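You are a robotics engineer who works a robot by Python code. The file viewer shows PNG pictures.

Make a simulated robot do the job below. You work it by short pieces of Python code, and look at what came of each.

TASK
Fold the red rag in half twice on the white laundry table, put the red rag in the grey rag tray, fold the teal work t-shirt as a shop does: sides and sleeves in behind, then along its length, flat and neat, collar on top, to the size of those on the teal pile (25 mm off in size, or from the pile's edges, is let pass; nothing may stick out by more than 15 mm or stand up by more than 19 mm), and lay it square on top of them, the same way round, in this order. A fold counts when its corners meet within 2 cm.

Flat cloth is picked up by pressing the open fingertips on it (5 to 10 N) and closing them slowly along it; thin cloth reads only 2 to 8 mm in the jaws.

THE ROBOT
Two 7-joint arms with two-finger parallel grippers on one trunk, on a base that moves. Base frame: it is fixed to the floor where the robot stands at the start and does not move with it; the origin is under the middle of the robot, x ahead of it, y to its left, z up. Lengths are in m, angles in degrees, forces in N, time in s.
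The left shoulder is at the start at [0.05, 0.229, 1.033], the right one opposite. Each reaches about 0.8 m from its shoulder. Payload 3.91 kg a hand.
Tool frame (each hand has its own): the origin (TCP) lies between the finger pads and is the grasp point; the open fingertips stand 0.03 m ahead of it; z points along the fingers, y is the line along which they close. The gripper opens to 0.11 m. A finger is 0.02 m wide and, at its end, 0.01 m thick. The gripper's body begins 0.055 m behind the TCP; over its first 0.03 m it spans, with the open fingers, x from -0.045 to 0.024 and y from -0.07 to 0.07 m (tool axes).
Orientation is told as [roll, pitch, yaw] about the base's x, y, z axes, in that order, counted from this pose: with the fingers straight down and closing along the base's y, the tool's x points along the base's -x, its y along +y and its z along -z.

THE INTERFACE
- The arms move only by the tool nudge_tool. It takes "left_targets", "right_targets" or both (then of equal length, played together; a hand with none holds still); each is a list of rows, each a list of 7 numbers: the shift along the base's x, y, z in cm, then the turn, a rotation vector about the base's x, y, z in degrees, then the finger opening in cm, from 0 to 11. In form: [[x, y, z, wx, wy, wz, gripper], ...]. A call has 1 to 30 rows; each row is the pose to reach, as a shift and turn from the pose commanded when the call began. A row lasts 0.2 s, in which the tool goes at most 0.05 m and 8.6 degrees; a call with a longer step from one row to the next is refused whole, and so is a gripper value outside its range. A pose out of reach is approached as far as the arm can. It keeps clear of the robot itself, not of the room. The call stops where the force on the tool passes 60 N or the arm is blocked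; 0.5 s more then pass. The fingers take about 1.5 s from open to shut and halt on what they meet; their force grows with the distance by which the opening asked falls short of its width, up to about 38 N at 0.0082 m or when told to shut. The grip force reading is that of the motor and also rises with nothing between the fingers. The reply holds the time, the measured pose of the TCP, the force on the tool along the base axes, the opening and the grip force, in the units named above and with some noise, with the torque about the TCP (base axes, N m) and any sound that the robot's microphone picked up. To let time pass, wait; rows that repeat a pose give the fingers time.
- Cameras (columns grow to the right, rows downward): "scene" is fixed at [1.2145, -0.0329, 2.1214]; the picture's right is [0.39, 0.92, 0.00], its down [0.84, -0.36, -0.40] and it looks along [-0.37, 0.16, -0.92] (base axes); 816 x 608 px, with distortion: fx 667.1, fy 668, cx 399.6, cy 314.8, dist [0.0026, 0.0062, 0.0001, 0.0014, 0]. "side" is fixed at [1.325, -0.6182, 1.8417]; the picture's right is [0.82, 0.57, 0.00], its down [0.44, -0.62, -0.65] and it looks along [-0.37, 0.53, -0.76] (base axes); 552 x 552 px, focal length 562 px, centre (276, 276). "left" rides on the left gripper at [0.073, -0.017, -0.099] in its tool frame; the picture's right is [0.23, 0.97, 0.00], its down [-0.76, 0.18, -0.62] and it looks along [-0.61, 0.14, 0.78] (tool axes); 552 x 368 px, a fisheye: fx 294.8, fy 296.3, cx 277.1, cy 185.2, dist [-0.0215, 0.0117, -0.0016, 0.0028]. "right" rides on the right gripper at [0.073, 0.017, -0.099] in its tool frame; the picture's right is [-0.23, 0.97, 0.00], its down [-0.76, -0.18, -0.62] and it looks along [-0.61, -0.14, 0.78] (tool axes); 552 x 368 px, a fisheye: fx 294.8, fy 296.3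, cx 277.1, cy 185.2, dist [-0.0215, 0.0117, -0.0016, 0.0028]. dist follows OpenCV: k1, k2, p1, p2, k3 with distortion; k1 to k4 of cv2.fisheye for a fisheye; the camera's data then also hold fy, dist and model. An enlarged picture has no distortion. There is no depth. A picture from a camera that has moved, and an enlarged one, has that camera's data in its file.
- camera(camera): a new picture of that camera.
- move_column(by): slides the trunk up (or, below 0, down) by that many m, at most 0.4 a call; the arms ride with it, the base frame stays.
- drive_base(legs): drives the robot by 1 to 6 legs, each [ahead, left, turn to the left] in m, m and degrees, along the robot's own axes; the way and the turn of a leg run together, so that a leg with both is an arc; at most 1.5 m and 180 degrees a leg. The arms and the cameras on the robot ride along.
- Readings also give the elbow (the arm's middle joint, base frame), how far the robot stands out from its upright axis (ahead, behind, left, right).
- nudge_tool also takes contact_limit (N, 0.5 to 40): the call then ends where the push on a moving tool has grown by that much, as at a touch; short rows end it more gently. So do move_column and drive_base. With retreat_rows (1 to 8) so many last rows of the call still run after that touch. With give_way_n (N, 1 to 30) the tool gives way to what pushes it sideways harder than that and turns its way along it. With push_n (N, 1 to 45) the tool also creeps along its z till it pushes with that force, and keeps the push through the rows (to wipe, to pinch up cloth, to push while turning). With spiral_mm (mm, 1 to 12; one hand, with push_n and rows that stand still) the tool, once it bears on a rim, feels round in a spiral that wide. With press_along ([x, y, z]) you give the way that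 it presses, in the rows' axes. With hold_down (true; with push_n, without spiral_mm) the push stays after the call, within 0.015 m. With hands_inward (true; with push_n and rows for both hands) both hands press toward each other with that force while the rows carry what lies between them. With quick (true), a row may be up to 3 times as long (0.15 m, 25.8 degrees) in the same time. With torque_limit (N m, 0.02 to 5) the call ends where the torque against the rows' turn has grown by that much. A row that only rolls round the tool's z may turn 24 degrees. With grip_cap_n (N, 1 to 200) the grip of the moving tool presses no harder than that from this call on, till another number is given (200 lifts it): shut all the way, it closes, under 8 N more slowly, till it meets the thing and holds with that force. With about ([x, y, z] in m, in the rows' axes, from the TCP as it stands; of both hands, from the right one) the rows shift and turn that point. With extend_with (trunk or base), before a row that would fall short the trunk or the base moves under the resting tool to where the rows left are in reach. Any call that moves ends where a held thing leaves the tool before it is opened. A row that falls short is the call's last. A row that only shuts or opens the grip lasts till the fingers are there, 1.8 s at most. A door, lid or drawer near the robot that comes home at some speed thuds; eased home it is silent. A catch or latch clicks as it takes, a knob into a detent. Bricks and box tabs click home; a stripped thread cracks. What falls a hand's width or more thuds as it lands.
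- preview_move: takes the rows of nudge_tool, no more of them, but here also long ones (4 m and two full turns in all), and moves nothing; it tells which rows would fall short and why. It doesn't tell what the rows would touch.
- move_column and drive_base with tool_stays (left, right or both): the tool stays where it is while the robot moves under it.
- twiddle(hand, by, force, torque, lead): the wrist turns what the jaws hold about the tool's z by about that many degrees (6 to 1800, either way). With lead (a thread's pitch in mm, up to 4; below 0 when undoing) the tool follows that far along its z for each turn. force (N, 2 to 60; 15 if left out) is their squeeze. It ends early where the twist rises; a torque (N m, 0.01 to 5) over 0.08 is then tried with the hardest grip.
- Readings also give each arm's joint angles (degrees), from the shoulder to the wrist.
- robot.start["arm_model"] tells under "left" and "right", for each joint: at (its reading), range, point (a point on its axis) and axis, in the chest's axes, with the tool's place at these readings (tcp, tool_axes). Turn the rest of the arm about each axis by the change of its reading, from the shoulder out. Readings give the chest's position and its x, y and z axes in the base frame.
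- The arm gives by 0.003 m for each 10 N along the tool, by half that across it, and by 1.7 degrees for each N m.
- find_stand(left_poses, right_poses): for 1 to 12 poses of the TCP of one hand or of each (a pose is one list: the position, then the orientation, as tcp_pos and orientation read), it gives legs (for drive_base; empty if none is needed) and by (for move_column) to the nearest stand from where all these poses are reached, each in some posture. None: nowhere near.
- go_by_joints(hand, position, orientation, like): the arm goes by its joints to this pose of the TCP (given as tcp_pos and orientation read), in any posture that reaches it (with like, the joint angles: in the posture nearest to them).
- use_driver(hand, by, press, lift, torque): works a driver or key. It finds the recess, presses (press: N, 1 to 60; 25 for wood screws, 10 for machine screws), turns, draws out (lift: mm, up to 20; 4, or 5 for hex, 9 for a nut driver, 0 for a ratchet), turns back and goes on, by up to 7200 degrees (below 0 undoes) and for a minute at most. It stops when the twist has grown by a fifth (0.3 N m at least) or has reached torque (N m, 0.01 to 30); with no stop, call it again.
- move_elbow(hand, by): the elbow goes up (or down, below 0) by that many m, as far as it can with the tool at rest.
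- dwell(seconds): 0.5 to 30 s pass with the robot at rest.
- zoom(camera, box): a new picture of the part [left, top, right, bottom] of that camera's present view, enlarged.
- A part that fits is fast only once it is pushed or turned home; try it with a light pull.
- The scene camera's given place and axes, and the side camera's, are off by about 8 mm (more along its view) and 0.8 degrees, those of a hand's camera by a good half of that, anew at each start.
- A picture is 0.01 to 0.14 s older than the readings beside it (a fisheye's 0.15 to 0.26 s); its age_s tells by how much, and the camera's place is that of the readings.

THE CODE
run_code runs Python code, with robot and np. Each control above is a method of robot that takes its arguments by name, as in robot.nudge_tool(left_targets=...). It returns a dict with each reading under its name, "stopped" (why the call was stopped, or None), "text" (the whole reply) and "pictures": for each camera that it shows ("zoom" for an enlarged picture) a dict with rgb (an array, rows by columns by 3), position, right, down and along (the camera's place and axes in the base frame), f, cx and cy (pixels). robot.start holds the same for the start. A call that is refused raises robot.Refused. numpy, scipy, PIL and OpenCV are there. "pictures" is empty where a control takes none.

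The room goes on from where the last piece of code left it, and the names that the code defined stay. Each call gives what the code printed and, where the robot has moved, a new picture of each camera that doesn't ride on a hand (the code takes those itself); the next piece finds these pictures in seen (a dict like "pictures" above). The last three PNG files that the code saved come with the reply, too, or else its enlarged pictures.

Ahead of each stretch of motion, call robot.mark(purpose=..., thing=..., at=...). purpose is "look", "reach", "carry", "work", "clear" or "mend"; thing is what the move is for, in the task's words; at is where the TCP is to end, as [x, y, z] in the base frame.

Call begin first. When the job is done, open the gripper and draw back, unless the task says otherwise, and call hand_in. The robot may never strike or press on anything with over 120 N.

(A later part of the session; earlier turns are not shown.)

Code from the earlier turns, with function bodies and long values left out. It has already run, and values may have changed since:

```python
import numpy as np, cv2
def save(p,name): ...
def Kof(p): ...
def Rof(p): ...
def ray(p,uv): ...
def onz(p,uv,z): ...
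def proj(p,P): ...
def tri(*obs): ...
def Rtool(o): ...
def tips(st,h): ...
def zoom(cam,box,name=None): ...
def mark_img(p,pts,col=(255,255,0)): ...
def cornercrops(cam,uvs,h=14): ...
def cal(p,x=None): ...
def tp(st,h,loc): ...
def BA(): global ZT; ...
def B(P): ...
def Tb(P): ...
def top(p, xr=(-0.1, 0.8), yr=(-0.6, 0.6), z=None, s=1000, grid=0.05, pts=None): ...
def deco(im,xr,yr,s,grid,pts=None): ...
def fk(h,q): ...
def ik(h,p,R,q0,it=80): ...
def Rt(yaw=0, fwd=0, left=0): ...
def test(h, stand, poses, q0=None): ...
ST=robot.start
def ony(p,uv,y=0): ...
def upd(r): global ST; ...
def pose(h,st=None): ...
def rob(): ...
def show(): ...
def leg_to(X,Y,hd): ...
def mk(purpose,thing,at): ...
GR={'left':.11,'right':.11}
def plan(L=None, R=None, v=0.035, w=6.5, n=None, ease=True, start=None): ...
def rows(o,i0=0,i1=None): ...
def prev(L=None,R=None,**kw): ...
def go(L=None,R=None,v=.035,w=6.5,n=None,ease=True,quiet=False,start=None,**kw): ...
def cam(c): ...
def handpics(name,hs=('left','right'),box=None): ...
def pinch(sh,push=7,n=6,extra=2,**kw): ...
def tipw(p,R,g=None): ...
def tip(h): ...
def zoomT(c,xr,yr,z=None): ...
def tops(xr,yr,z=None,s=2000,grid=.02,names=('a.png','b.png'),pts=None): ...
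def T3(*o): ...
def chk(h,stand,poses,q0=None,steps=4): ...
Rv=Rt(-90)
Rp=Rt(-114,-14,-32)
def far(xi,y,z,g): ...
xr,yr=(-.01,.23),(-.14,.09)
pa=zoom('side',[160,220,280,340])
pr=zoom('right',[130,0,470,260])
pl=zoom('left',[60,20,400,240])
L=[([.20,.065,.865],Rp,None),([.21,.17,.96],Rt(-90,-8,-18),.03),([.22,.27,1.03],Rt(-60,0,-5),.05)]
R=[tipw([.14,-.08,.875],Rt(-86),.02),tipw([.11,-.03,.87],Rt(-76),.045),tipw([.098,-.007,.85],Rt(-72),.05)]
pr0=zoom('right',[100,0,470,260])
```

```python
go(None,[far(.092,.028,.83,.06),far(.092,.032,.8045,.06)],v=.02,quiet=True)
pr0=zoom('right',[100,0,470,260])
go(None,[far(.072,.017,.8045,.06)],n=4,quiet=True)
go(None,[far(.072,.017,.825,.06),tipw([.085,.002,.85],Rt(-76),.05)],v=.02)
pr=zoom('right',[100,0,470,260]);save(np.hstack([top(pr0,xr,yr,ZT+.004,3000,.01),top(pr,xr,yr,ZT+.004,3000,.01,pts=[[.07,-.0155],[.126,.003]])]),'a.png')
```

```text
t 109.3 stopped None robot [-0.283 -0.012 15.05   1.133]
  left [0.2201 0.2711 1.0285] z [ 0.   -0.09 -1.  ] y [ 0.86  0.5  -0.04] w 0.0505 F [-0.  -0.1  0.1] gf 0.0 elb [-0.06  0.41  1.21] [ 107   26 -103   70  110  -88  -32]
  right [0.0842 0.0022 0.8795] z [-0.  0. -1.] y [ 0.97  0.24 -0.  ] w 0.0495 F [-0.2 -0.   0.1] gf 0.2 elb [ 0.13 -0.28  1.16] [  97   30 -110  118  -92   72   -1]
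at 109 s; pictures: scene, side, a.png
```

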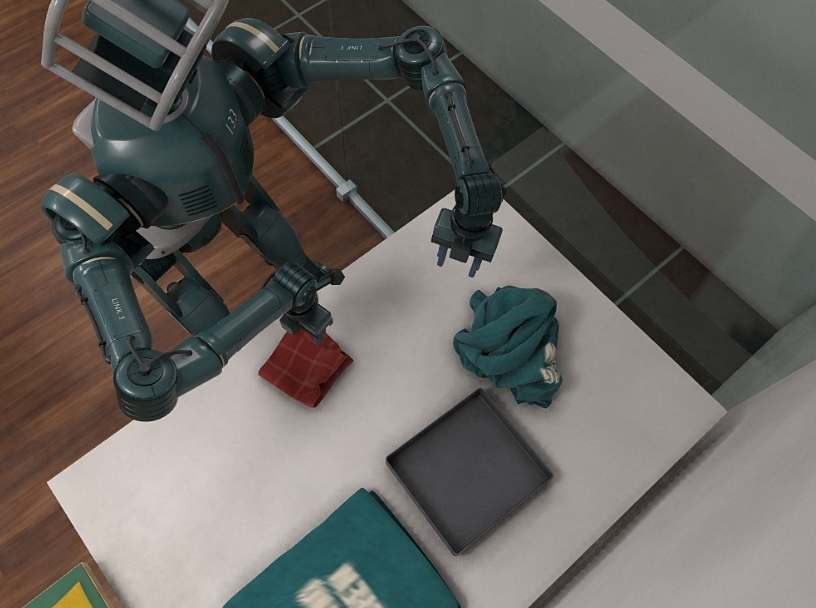

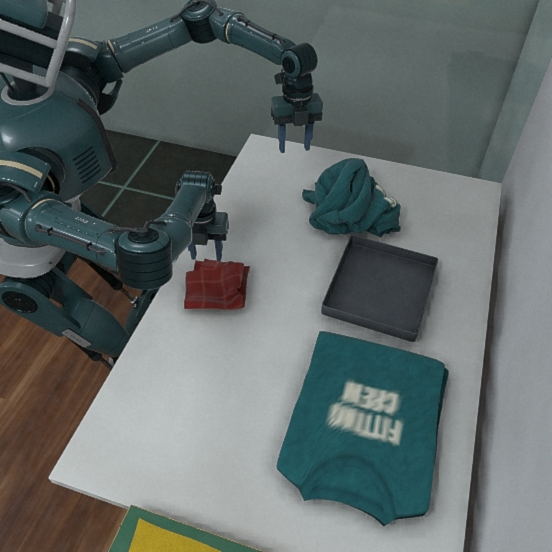

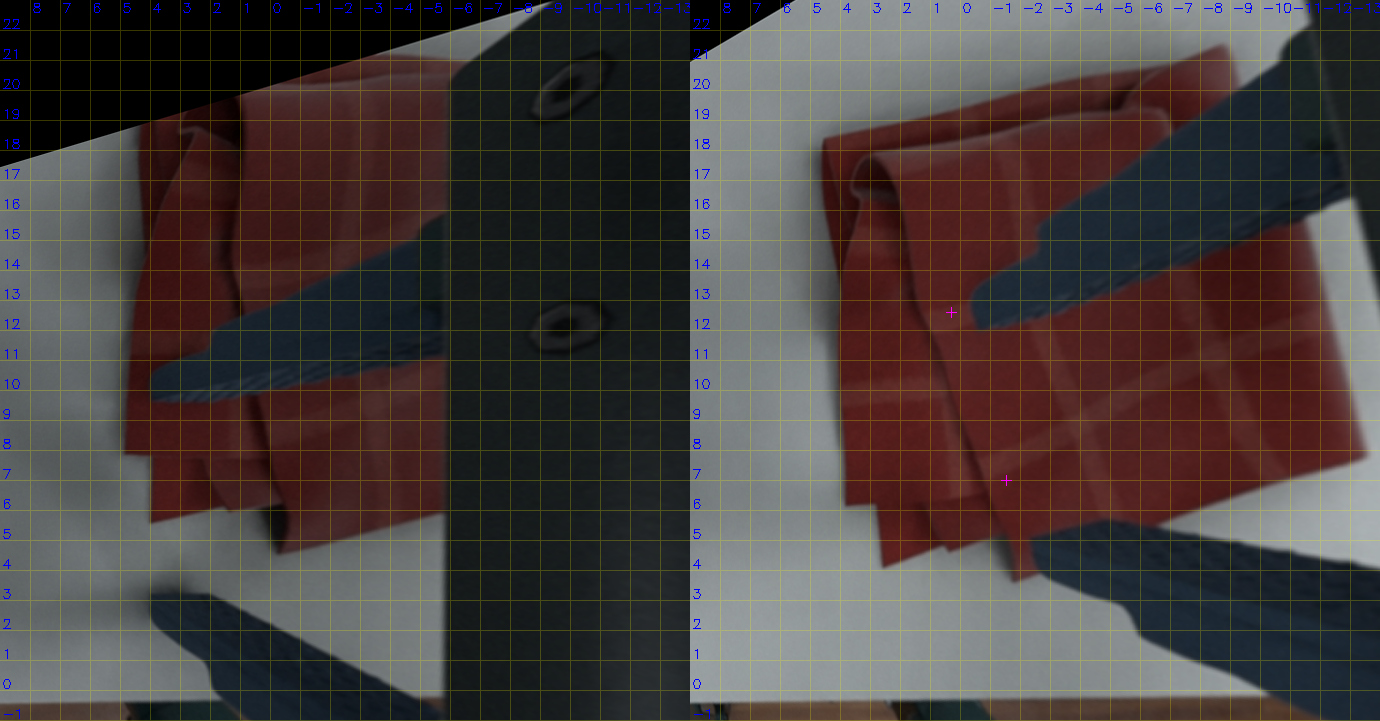

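```python
pa=zoom('side',[165,235,257,327]);pr=zoom('right',[170,40,330,160]);pl=zoom('left',[0,0,170,150]);ps_=zoom('scene',[245,310,381,412])
save(np.hstack([pa['rgb'],pr['rgb'],pl['rgb']]),'a.png');save(ps_,'b.png')
```

```text
at 109 s; pictures: a.png, b.png
```

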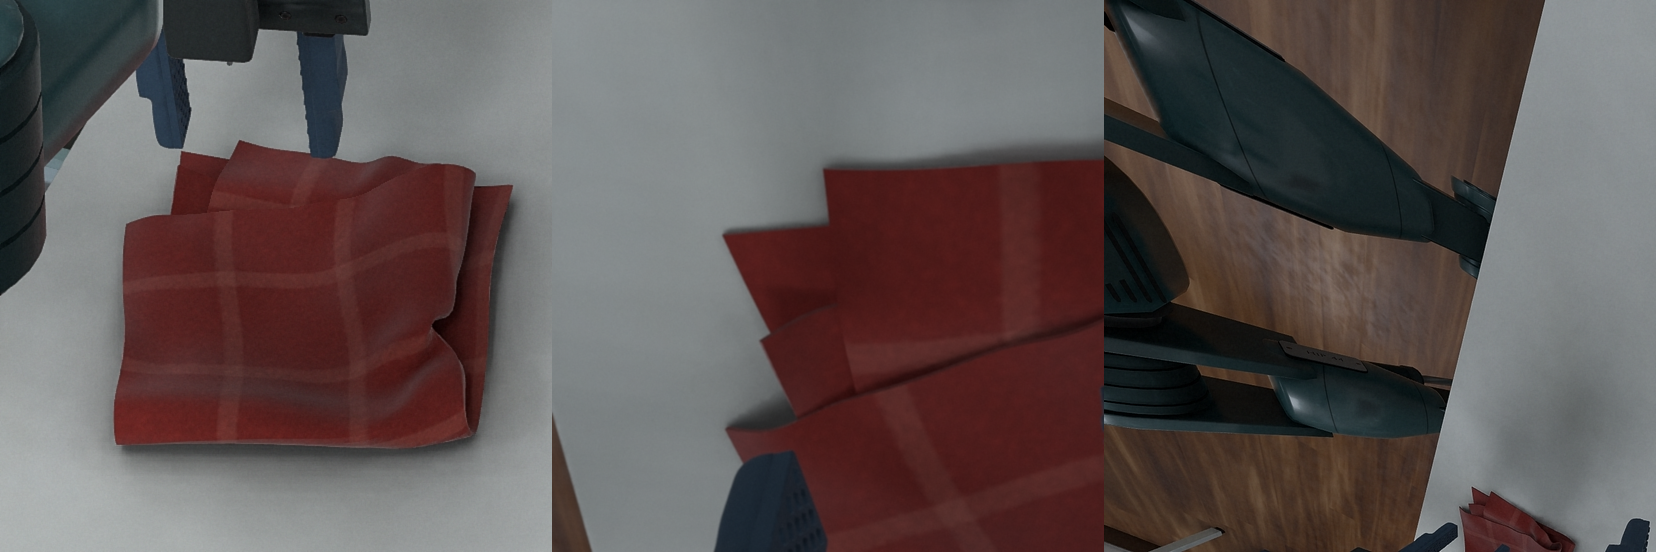

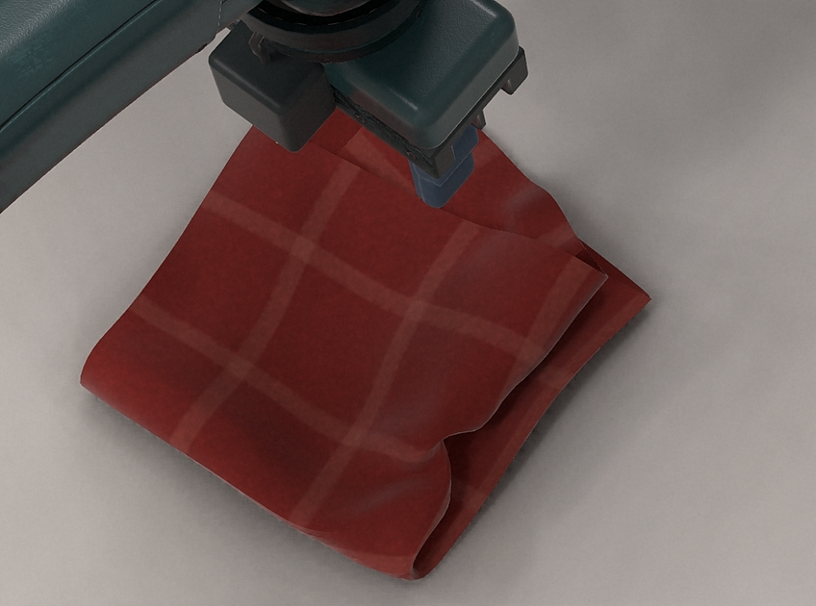

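```python
for n,a,b in [('base',(181,151),(171,234)),('I',(239,140),(272,168)),('O',(126,224),(173,429))]: print(n,*T3((pa,a),(pr,b)))
print('flap',Tb(onz(cal(pr),(208,340),.803)),Tb(onz(cal(pr),(208,340),.808)))
print('crease near',T3((pa,(116,443)),(ps_,(81,383))),'far',T3((pa,(472,432)),(ps_,(418,578))),'F',T3((pa,(474,172)),(ps_,(606,276))),'bottom far',T3((pa,(513,185)),(ps_,(651,299))))
mk('mend','red rag',[.073,.021,.86])
Rq=Rt(-78,-6,30)
R=[tipw([.09,-.05,.87],Rt(-77,-2,10),.03),tipw([.095,-.115,.85],Rq,.015),tipw([.095,-.116,.822],Rq,.012),tipw([.095,-.116,.812],Rq,.012)]
L=[([.19,.23,1.01],Rt(-52),.05),([.12,.12,.95],Rt(-40),.05),tipw([.078,.035,.86],Rt(-34),.05),tipw([.073,.0215,.828],Rt(-34),.05)]
prev(L,R);go(L,R)
pl=zoom('left',[150,20,450,240]);pr=zoom('right',[130,0,470,260]);pa=zoom('side',[155,235,257,337]);save(np.hstack([pl['rgb'],pr['rgb'],pa['rgb']]),'a.png')
save(top(pl,(.01,.13),(-.05,.08),ZT+.004,6000,.01),'b.png')
```

```text
base [0.0415 0.0255 0.8   ] [0.0009 0.0009]
I [0.0622 0.0382 0.8002] [0.0007 0.0007]
O [ 0.0365 -0.0183  0.8008] [0.0009 0.0009]
flap [0.0463 0.0042 0.803 ] [0.0473 0.0064 0.808 ]
crease near (array([ 0.0801, -0.1232,  0.8048]), array([0.0002, 0.0002])) far (array([ 0.2078, -0.0763,  0.8046]), array([0.0003, 0.0003])) F (array([0.1681, 0.0362, 0.8193]), array([0.0003, 0.0003])) bottom far (array([0.1807, 0.0454, 0.806 ]), array([0., 0.]))
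13 rows; every row is in reach
t 112.4 stopped None robot [-0.283 -0.012 15.05   1.134]
  left [0.0724 0.0214 0.8578] z [-0.  0. -1.] y [0.56 0.83 0.  ] w 0.0505 F [ 0.1 -0.   0.3] gf 0.1 elb [0.01 0.29 1.17] [  98    0 -113   99   95  -66   47]
  right [ 0.0979 -0.1315  0.8379] z [-0.1   0.5  -0.86] y [0.98 0.21 0.01] w 0.0116 F [-0.4  0.1  0. ] gf 0.1 elb [-0.   -0.48  1.12] [  86   74 -114  124  -84   44  -47]
at 112 s; pictures: scene, side, a.png, b.png
```

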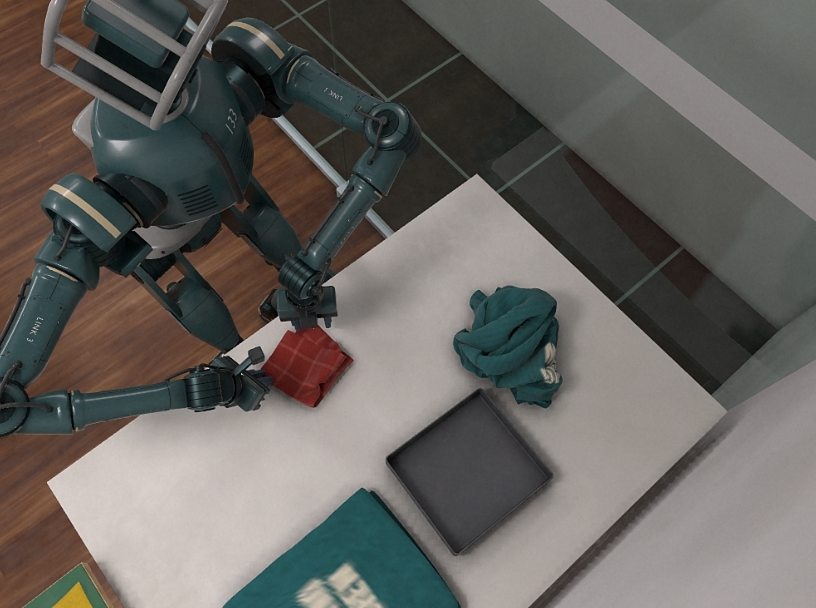

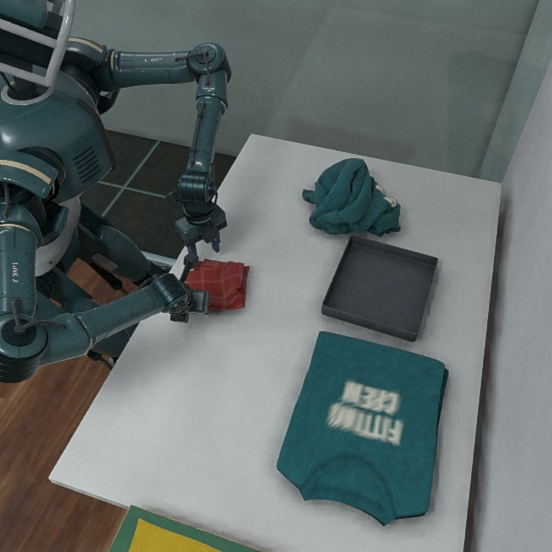

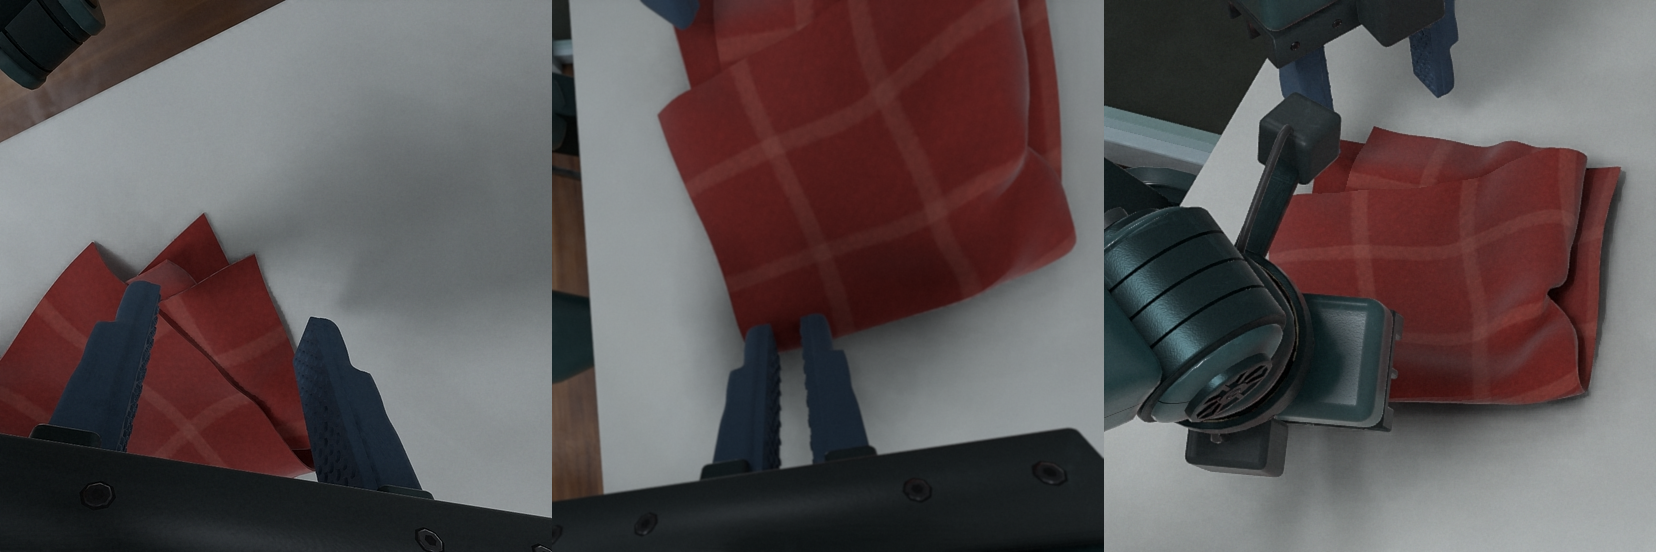

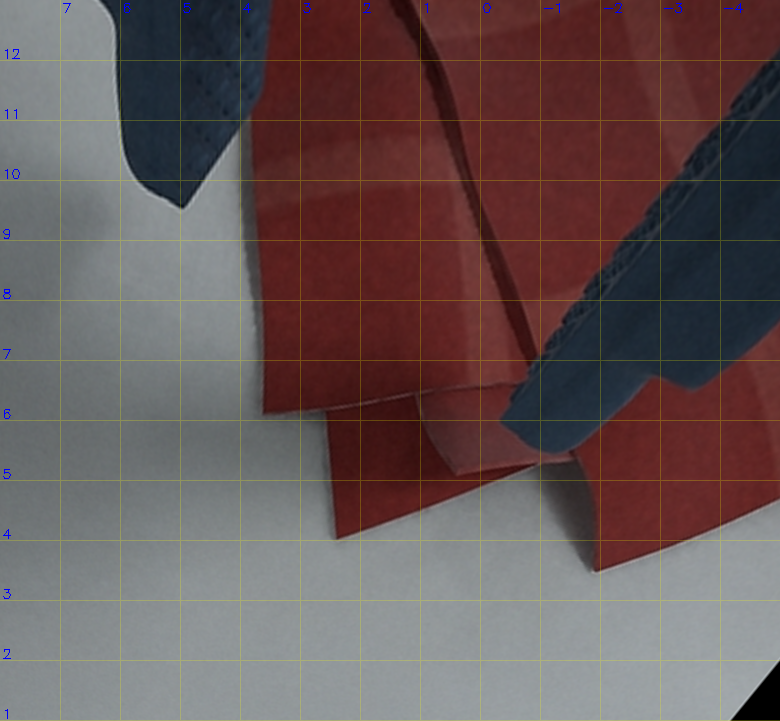

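```python
r=upd(robot.nudge_tool(right_targets=[[0,0,-.3,0,0,0,1.2]]*3,push_n=4,press_along=[0,0,-1],hold_down=True))
def two(a,b,za,zb):
    # pose with the -y fingertip centred on a, the +y fingertip on b
    a=np.r_[a,za];b=np.r_[b,zb];y=b-a;d=np.linalg.norm(y);y/=d;z=np.array([0,0,-1.]);z-=y*(z@y);z/=np.linalg.norm(z)
    return tipw((a+b)/2,np.c_[np.cross(y,z),y,z],d-.01)
go([two([.054,-.003],[.088,.040],.8025,.7995)],None,n=4)
pl0=zoom('left',[150,20,450,240])
go([two([.052,.006],[.088,.040],.8035,.8005),two([.0505,.015],[.088,.040],.8035,.8005)],None,n=5)
pl1=zoom('left',[150,20,450,240])
p,R_=pose('left');go([(p+[0,0,.028],R_,None)],None,n=3)
pl=zoom('left',[150,20,450,240]);save(np.hstack([pl0['rgb'],pl1['rgb'],pl['rgb']]),'a.png')
save(top(pl,(.01,.13),(-.05,.08),ZT+.004,6000,.01),'b.png')
```

```text
t 114.3 stopped None robot [-0.283 -0.012 15.05   1.134]
  left [0.0719 0.0196 0.832 ] z [-0.03 -0.04 -1.  ] y [ 0.62  0.78 -0.05] w 0.0446 F [ 0.1 -0.   1.7] gf 0.0 elb [0.01 0.29 1.15] [  94    1 -115   97   94  -63   40]
  right [ 0.0982 -0.131   0.8314] z [-0.1   0.5  -0.86] y [0.98 0.21 0.01] w 0.0116 F [-0.2 -0.4  3.5] gf 0.3 elb [ 0.   -0.47  1.12] [  85   74 -114  124  -85   43  -47]
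t 115.6 stopped None robot [-0.283 -0.012 15.05   1.134]
  left [0.0713 0.0287 0.8319] z [-0.06 -0.04 -1.  ] y [ 0.83  0.55 -0.07] w 0.0353 F [ 0.2 -0.5  3.5] gf 0.1 elb [0.01 0.3  1.14] [  93    3 -114   97   94  -64   20]
  right [ 0.0982 -0.131   0.8314] z [-0.1   0.5  -0.86] y [0.98 0.21 0.01] w 0.0116 F [-0.   0.5  2.6] gf 0.1 elb [ 0.   -0.47  1.12] [  85   74 -114  124  -85   43  -47]
t 116.7 stopped None robot [-0.283 -0.012 15.05   1.132]
  left [0.0708 0.0288 0.8591] z [-0.06 -0.04 -1.  ] y [ 0.83  0.55 -0.07] w 0.0356 F [0.  0.1 0. ] gf 0.0 elb [0.01 0.3  1.16] [  97    3 -112   99   98  -66   20]
  right [ 0.0982 -0.131   0.8314] z [-0.1   0.5  -0.86] y [0.98 0.21 0.01] w 0.0116 F [-0.3 -1.1  5.3] gf 0.4 elb [ 0.   -0.48  1.12] [  85   74 -114  124  -85   43  -47]
at 117 s; pictures: scene, side, a.png, b.png
```

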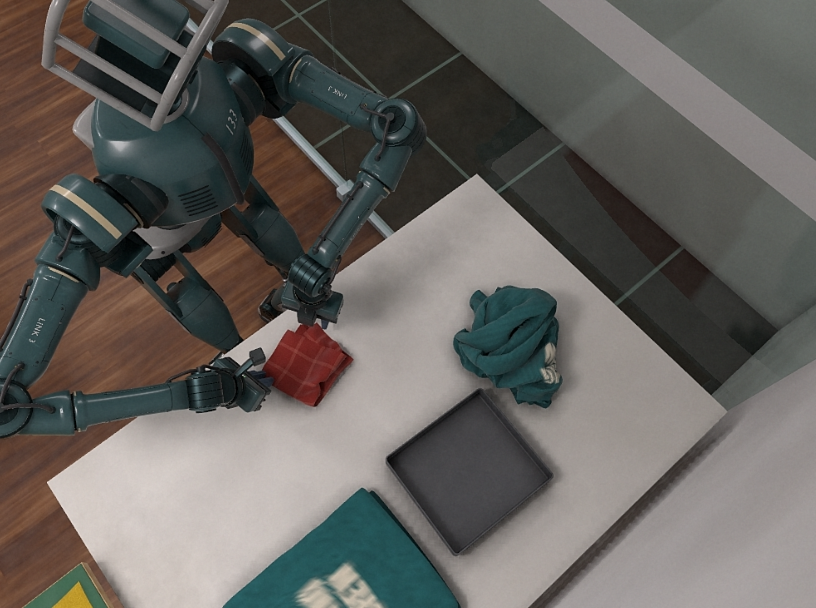

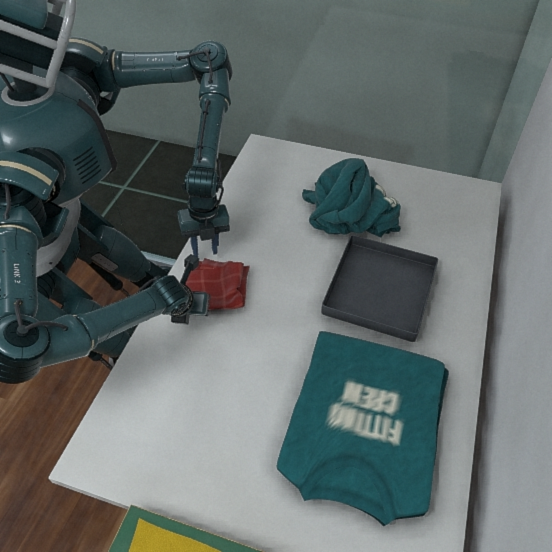

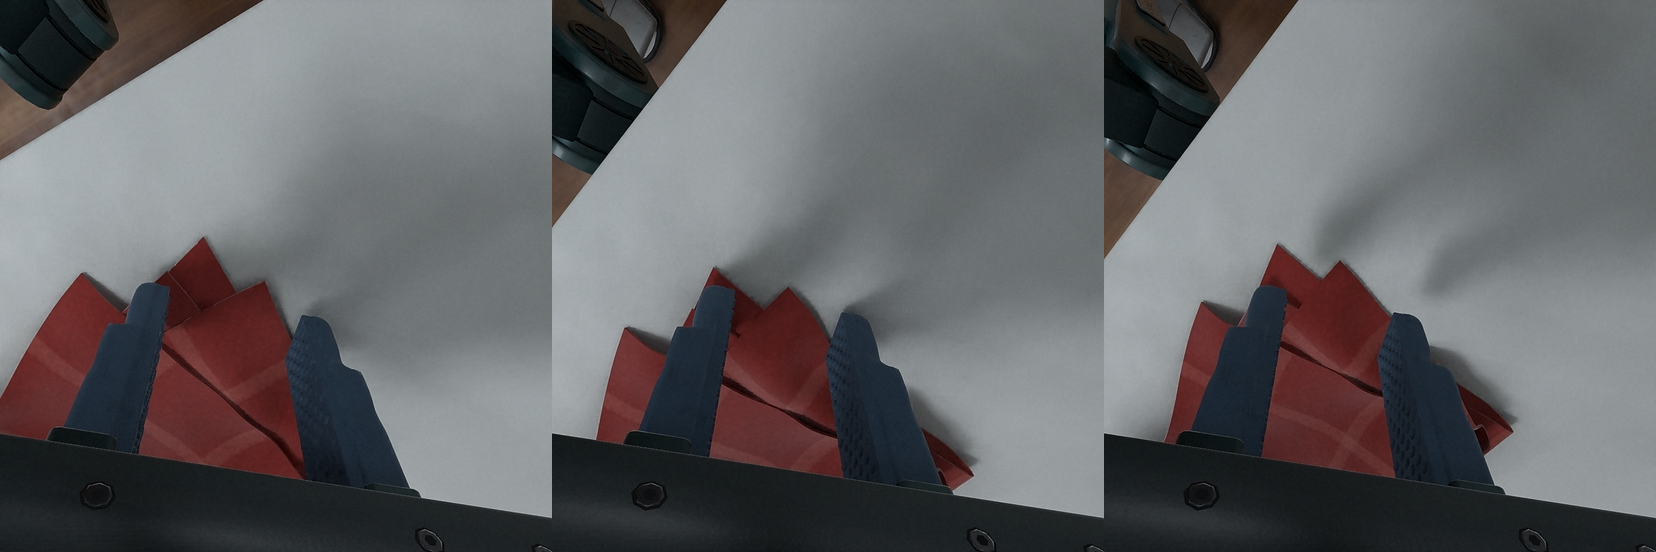

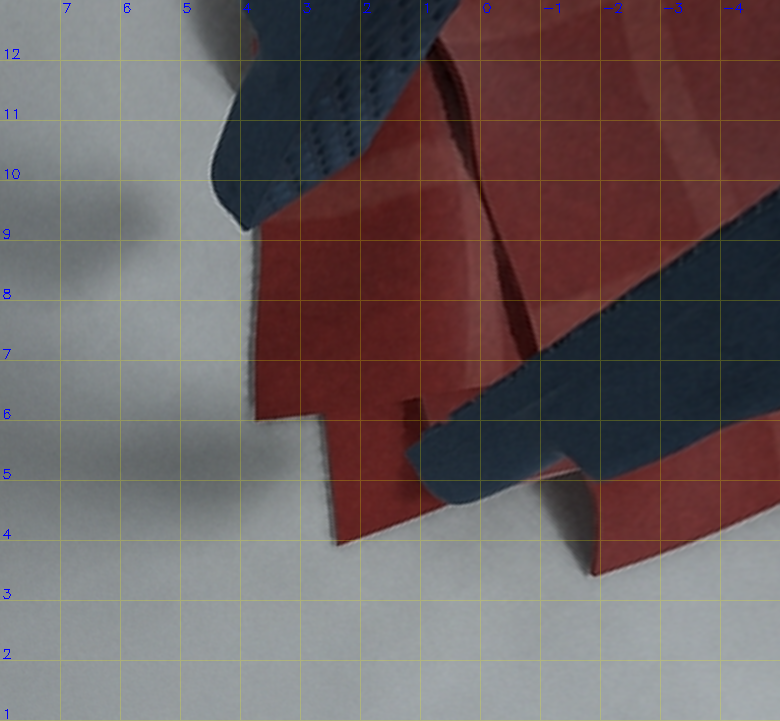

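```python
mk('mend','red rag',[.05,-.039,.83])
Ro=Rt(21)
R=[tipw([.098,-.135,.84],Rq,.02),tipw([.12,-.2,.89],Rt(-85,0,50),.04),tipw([.15,-.24,.94],Rt(-90,0,75),.05),tipw([.15,-.24,.95],Rt(-90,0,80),.05)]
L=[tipw([.068,.025,.84],Rt(-45),.032),tipw([.06,.005,.85],Rt(-15),.028),tipw([.051,-.033,.845],Rt(15),.028),tipw([.0503,-.039,.825],Ro,.028)]
prev(L,R);go(L,R)
pl=zoom('left',[150,20,450,240]);save(pl,'a.png')
p=tip('left');Rr_=pose('left')[1];fp=[p+Rr_@np.array([a,s*b,0]) for a in(-.01,.01) for s in(-1,1) for b in (.014,.024)]
save(top(pl,(.01,.13),(-.09,.05),ZT+.004,6000,.01,pts=fp),'b.png')
```

```text
15 rows; every row is in reach
t 120.2 stopped None robot [-0.283 -0.012 15.05   1.133]
  left [ 0.051  -0.0391  0.8543] z [ 0.  0. -1.] y [-0.36  0.93  0.  ] w 0.0294 F [0.2 0.  0.1] gf 0.0 elb [0.02 0.23 1.18] [ 100  -11 -114   95   98  -63  108]
  right [ 0.1504 -0.2693  0.9538] z [-0.    0.98 -0.18] y [1. 0. 0.] w 0.0495 F [-0.5  0.6 -0.3] gf 0.1 elb [-0.11 -0.52  1.12] [  91   96 -118   99   -6   69 -115]
at 120 s; pictures: scene, side, a.png, b.png
```

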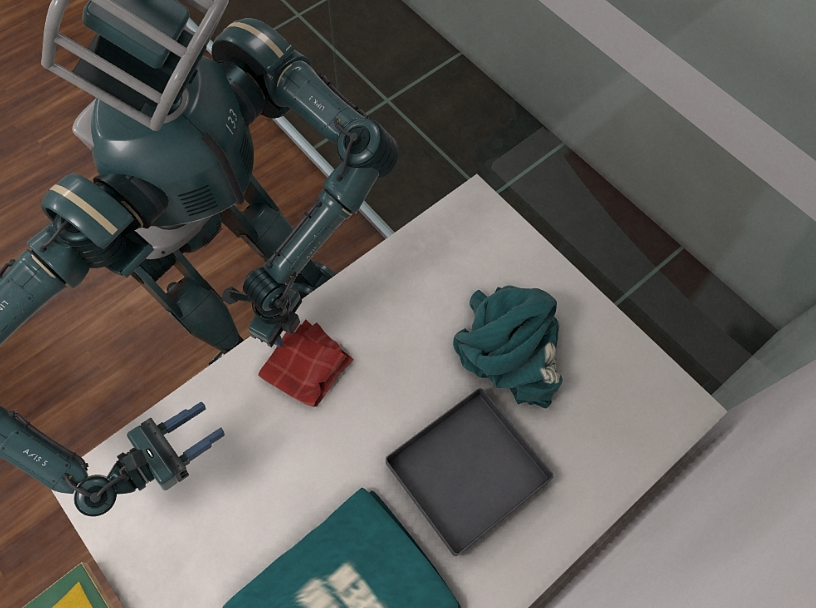

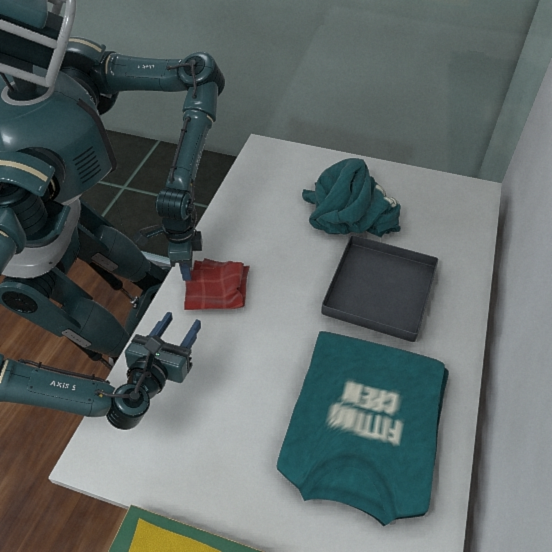

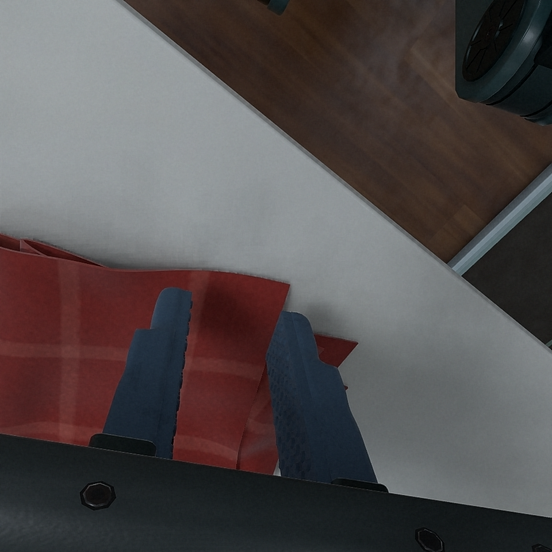

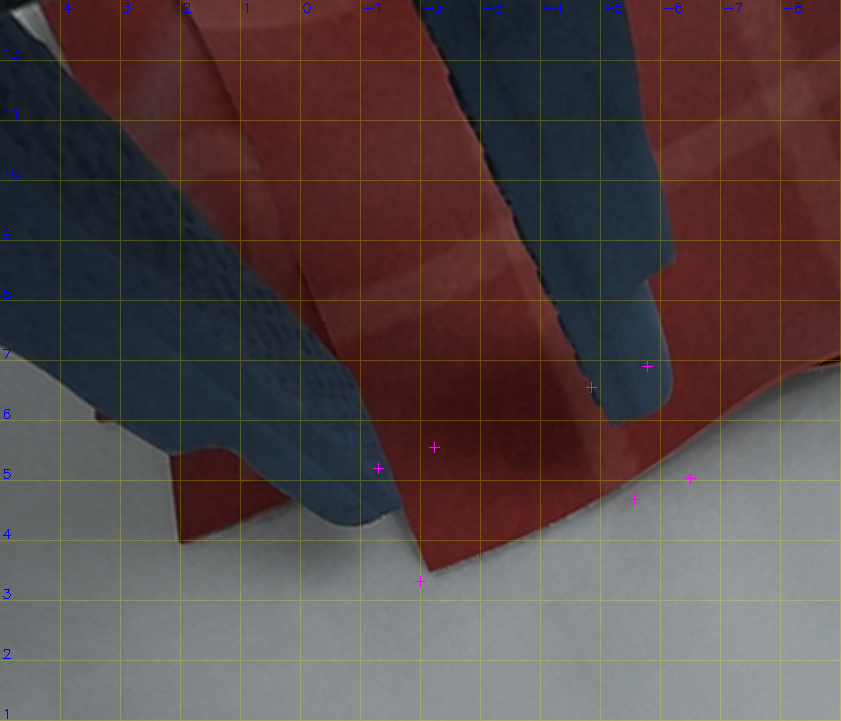

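```python
go([tipw([.048,-.0425,.805],Ro,.028)],None,n=3,quiet=True)
r=upd(robot.nudge_tool(left_targets=[[0,0,0,0,0,0,2.8]]*3,push_n=7))
GR['left']=.028
pinch({'left':[0,0,0]},n=5)
pl=zoom('left',[150,20,450,240])
go([tipw([.06,-.035,.86],Ro)],None,n=4)
pl2=zoom('left',[150,20,450,240]);pa=zoom('side',[145,225,257,337]);save(np.hstack([pl['rgb'],pl2['rgb'],pa['rgb']]),'a.png')
```

```text
t 125.0 stopped None robot [-0.283 -0.012 15.05   1.133]
  left [ 0.0478 -0.0436  0.8315] z [ 0.01 -0.01 -1.  ] y [-0.36  0.93 -0.01] w 0.0 F [ 0.6 -1.   7.1] gf 29.2 elb [0.02 0.22 1.16] [  97  -12 -116   94   95  -61  109]
  right [ 0.1501 -0.2693  0.954 ] z [-0.    0.98 -0.18] y [1. 0. 0.] w 0.0495 F [-0.4  0.2 -0.4] gf 0.0 elb [-0.11 -0.52  1.12] [  91   96 -118   99   -6   69 -115]
t 126.3 stopped None robot [-0.283 -0.012 15.05   1.133]
  left [ 0.059  -0.0343  0.8874] z [-0.01  0.01 -1.  ] y [-0.36  0.93  0.01] w 0.0 F [ 0.1  0.2 -0.1] gf 29.2 elb [0.01 0.24 1.19] [ 102   -8 -110   95  101  -68  105]
  right [ 0.1504 -0.2694  0.954 ] z [-0.    0.98 -0.18] y [1. 0. 0.] w 0.0495 F [-0.4  0.1 -0.4] gf 0.0 elb [-0.11 -0.52  1.12] [  91   96 -118   99   -6   69 -115]
at 126 s; pictures: scene, side, a.png
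```

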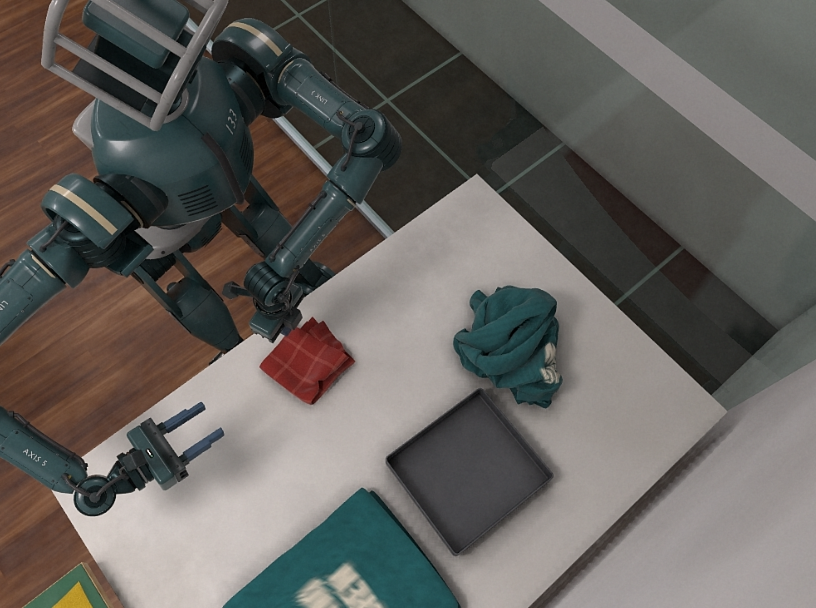

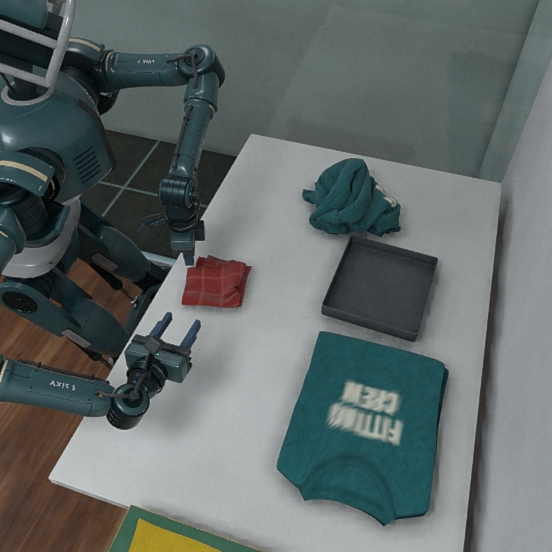

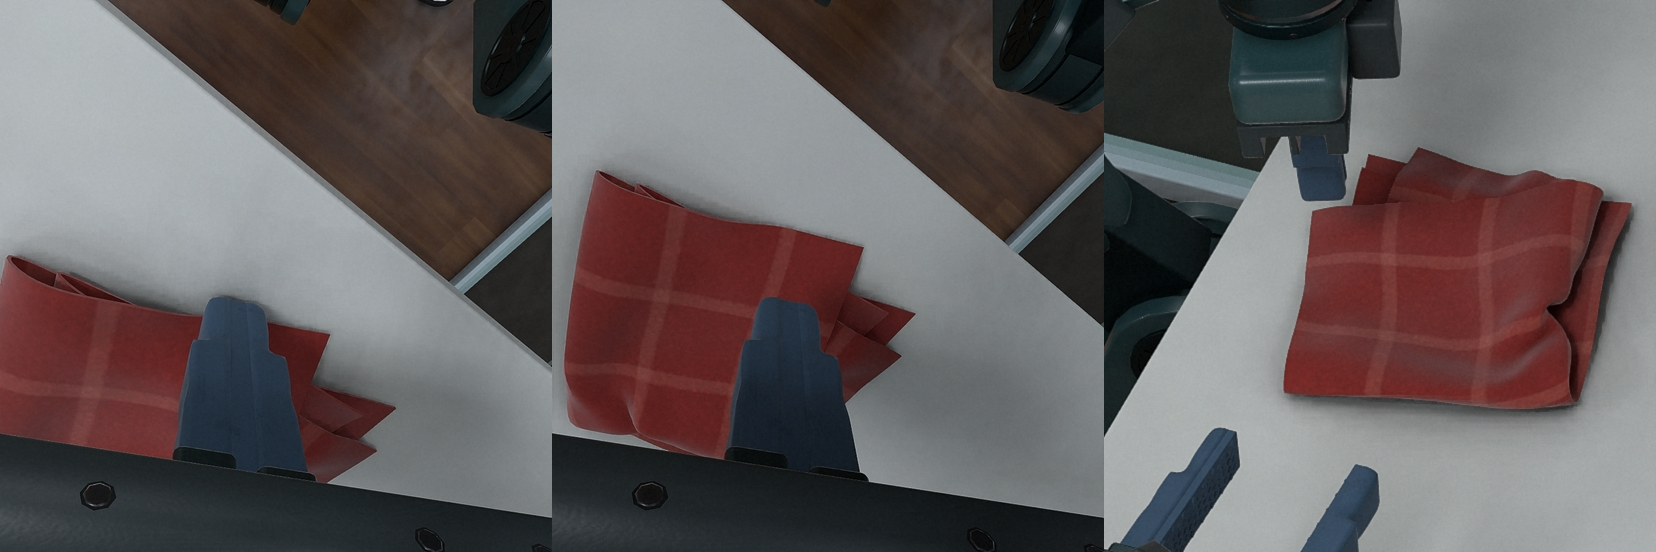

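```python
pl=zoom('left',[130,60,400,230]);pr=cam('right')
xr,yr=(.01,.22),(-.14,.08)
save(top(pl,(.01,.13),(-.14,.07),ZT+.004,5000,.01),'b.png');ps=tops(xr,yr,ZT+.006,3500,.01,names=('a.png','c.png'))
print(ST['left_wrist_torque'],ST['right_wrist_torque'])
```

```text
[-0.03, 0.0, -0.01] [0.19, -0.05, -0.07]
at 126 s; pictures: b.png, a.png, c.png
```

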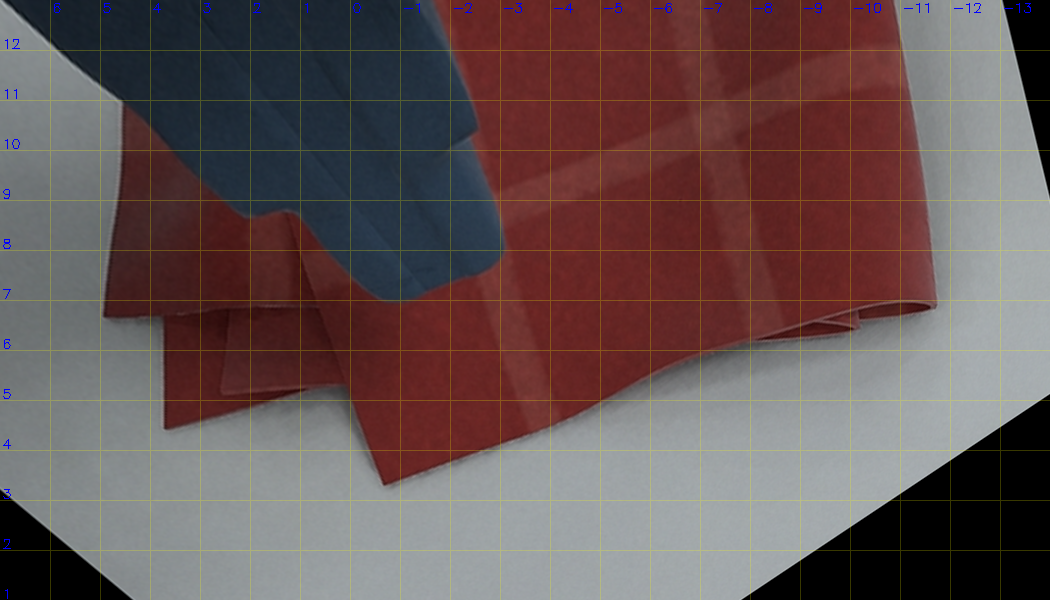

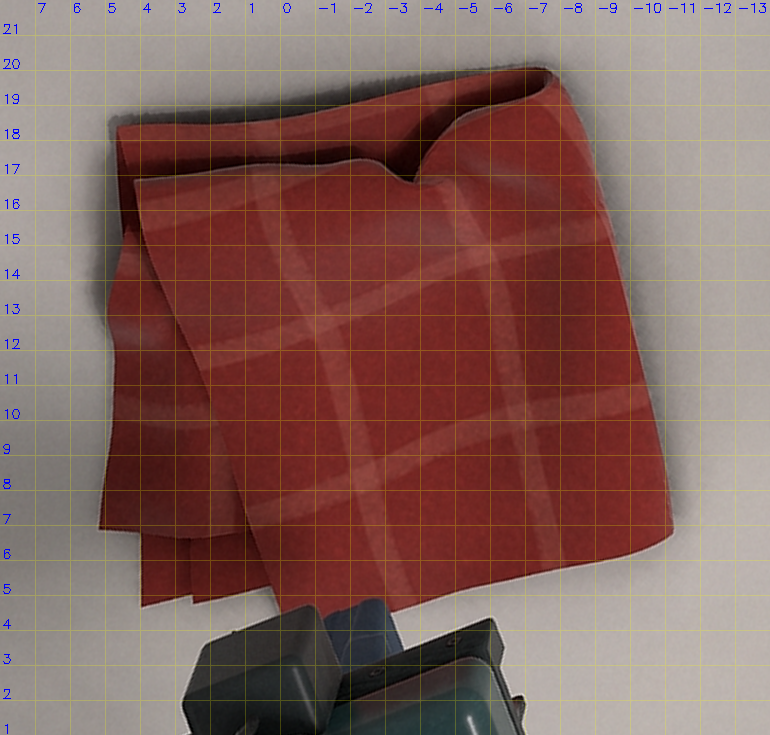

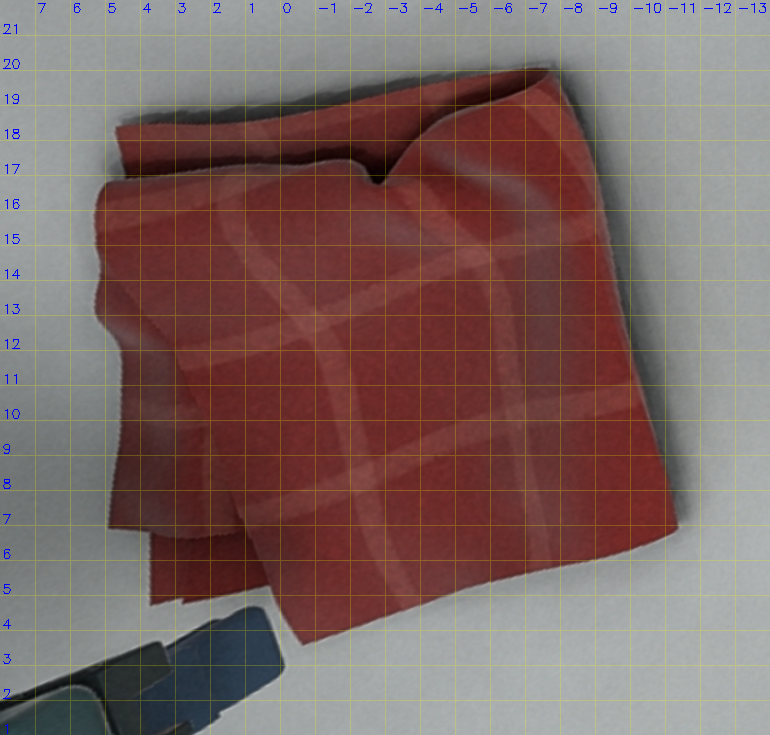

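```python
mk('mend','red rag',[.078,.03,.83])
Rq=Rt(-76,-7,30)
W0=two([.0565,.0135],[.10,.046],.805,.805)
L=[tipw([.068,.0,.855],Rt(-15),.025),(W0[0]+[0,0,.035],W0[1],W0[2]),(W0[0]+[0,0,.012],W0[1],W0[2])]
R=[tipw([.12,-.19,.90],Rt(-85,0,55),.02),tipw([.085,-.11,.85],Rq,.0),tipw([.081,-.100,.815],Rq,.0)]
prev(L,R);go(L,R)
def FT(h): return np.array(ST[h+'_ft_force']),np.array(ST[h+'_wrist_torque'])
F0={h:FT(h) for h in ('left','right')}
def cop(h):
    F,T_=FT(h);F=F-F0[h][0];T_=T_-F0[h][1];R=Rtool(ST[h+'_orientation']);f=R.T@F;t=R.T@T_
    return round((t[0]+.03*f[1])/f[2],4),round(-f[2],1)   # centre of pressure along tool y, push
r=upd(robot.nudge_tool(right_targets=[[0,0,-.5,0,0,0,0]]*3,push_n=4,press_along=[0,0,-1],hold_down=True))
g=GR['left']*100
r=upd(robot.nudge_tool(left_targets=[[0,0,-1.2,0,0,0,g]]*4,push_n=7));show();print(cop('left'))
pl=zoom('left',[150,20,450,240]);pr=zoom('right',[130,60,400,240]);save(np.hstack([pl['rgb'],pr['rgb']]),'a.png')
```

```text
15 rows; every row is in reach
t 129.6 stopped None robot [-0.283 -0.012 15.05   1.133]
  left [0.0793 0.0303 0.8467] z [-0.  0. -1.] y [ 0.8  0.6 -0. ] w 0.0439 F [ 0.3 -0.1 -0.1] gf 0.0 elb [0.01 0.3  1.16] [  96    2 -113   98   93  -66   26]
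  right [ 0.0838 -0.1146  0.8401] z [-0.12  0.5  -0.86] y [0.97 0.23 0.  ] w 0.0 F [-0.1  0.   0.4] gf 29.6 elb [ 0.01 -0.47  1.12] [  85   72 -113  127  -87   44  -43]
t 131.6 stopped None robot [-0.283 -0.012 15.05   1.133]
  left [0.0783 0.0303 0.8315] z [-0. -0. -1.] y [ 0.8  0.6 -0. ] w 0.0439 F [-0.4  1.6  8. ] gf 0.0 elb [0.01 0.29 1.15] [  94    2 -114   97   91  -65   26]
  right [ 0.084  -0.1146  0.833 ] z [-0.11  0.5  -0.86] y [0.97 0.23 0.01] w 0.0 F [0.  0.1 3.4] gf 29.3 elb [ 0.01 -0.47  1.11] [  84   72 -113  126  -88   43  -43]
(np.float64(-0.0193), np.float64(8.1))
at 132 s; pictures: scene, side, a.png
```

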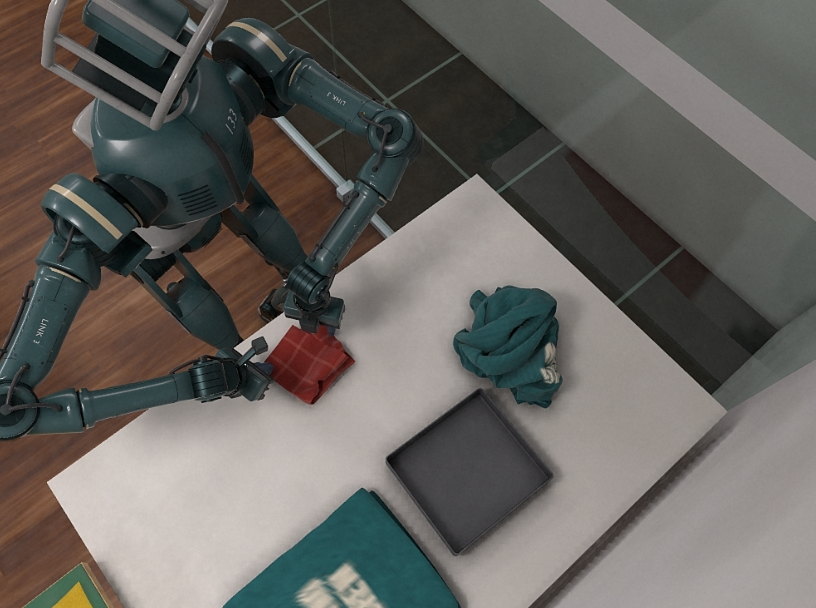

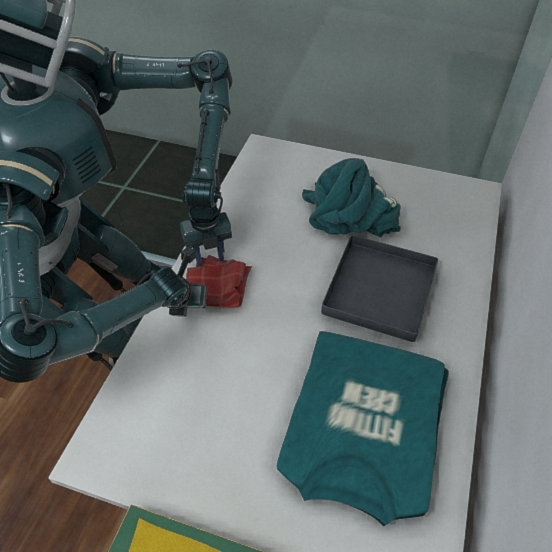

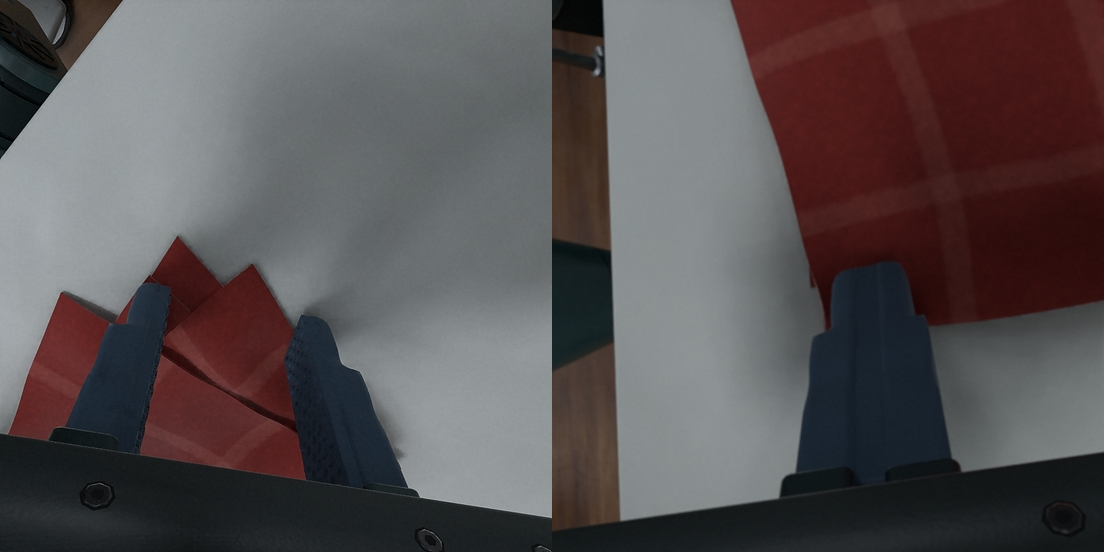

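```python
z0=tip('left')[2]
W=[two([.0565,.0135+s*.017],[.10,.046],z0+.0002,z0-.0002) for s in (.5,1)]
go(W,None,n=6,push_n=6);print(cop('left'))
pl1=zoom('left',[150,20,450,240])
p,R_=pose('left');go([(p+[0,0,.04],R_,.06)],None,n=3)
pl=zoom('left',[150,20,450,240]);save(np.hstack([pl1['rgb'],pl['rgb']]),'a.png')
save(top(pl,(.01,.13),(-.05,.08),ZT+.004,6000,.01),'b.png');ps=tops(xr,yr,ZT+.006,3500,.01,names=('c.png',None))
```

```text
t 133.3 stopped None robot [-0.283 -0.012 15.05   1.133]
  left [0.0795 0.0362 0.8315] z [ 0.   -0.01 -1.  ] y [ 0.94  0.33 -0.  ] w 0.0353 F [ 1.  -2.8  6.2] gf 0.3 elb [0.01 0.3  1.14] [  94    3 -114   98   90  -65    8]
  right [ 0.0839 -0.1146  0.8329] z [-0.11  0.51 -0.86] y [0.97 0.23 0.01] w 0.0 F [-0.2  2.1  5. ] gf 29.2 elb [ 0.01 -0.47  1.11] [  84   72 -113  126  -88   43  -43]
(np.float64(-0.0107), np.float64(6.3))
t 134.3 stopped None robot [-0.283 -0.012 15.05   1.133]
  left [0.0788 0.0383 0.8693] z [-0.01  0.   -1.  ] y [ 0.94  0.33 -0.01] w 0.0597 F [-0.  -0.1 -0.1] gf 0.0 elb [0.   0.31 1.16] [  97    4 -110  100   94  -70    8]
  right [ 0.084  -0.1145  0.8329] z [-0.11  0.5  -0.86] y [0.97 0.23 0.01] w 0.0 F [-0.2  0.3  3.2] gf 29.2 elb [ 0.01 -0.47  1.11] [  84   72 -113  126  -88   43  -43]
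at 134 s; pictures: scene, side, a.png, b.png, c.png
```

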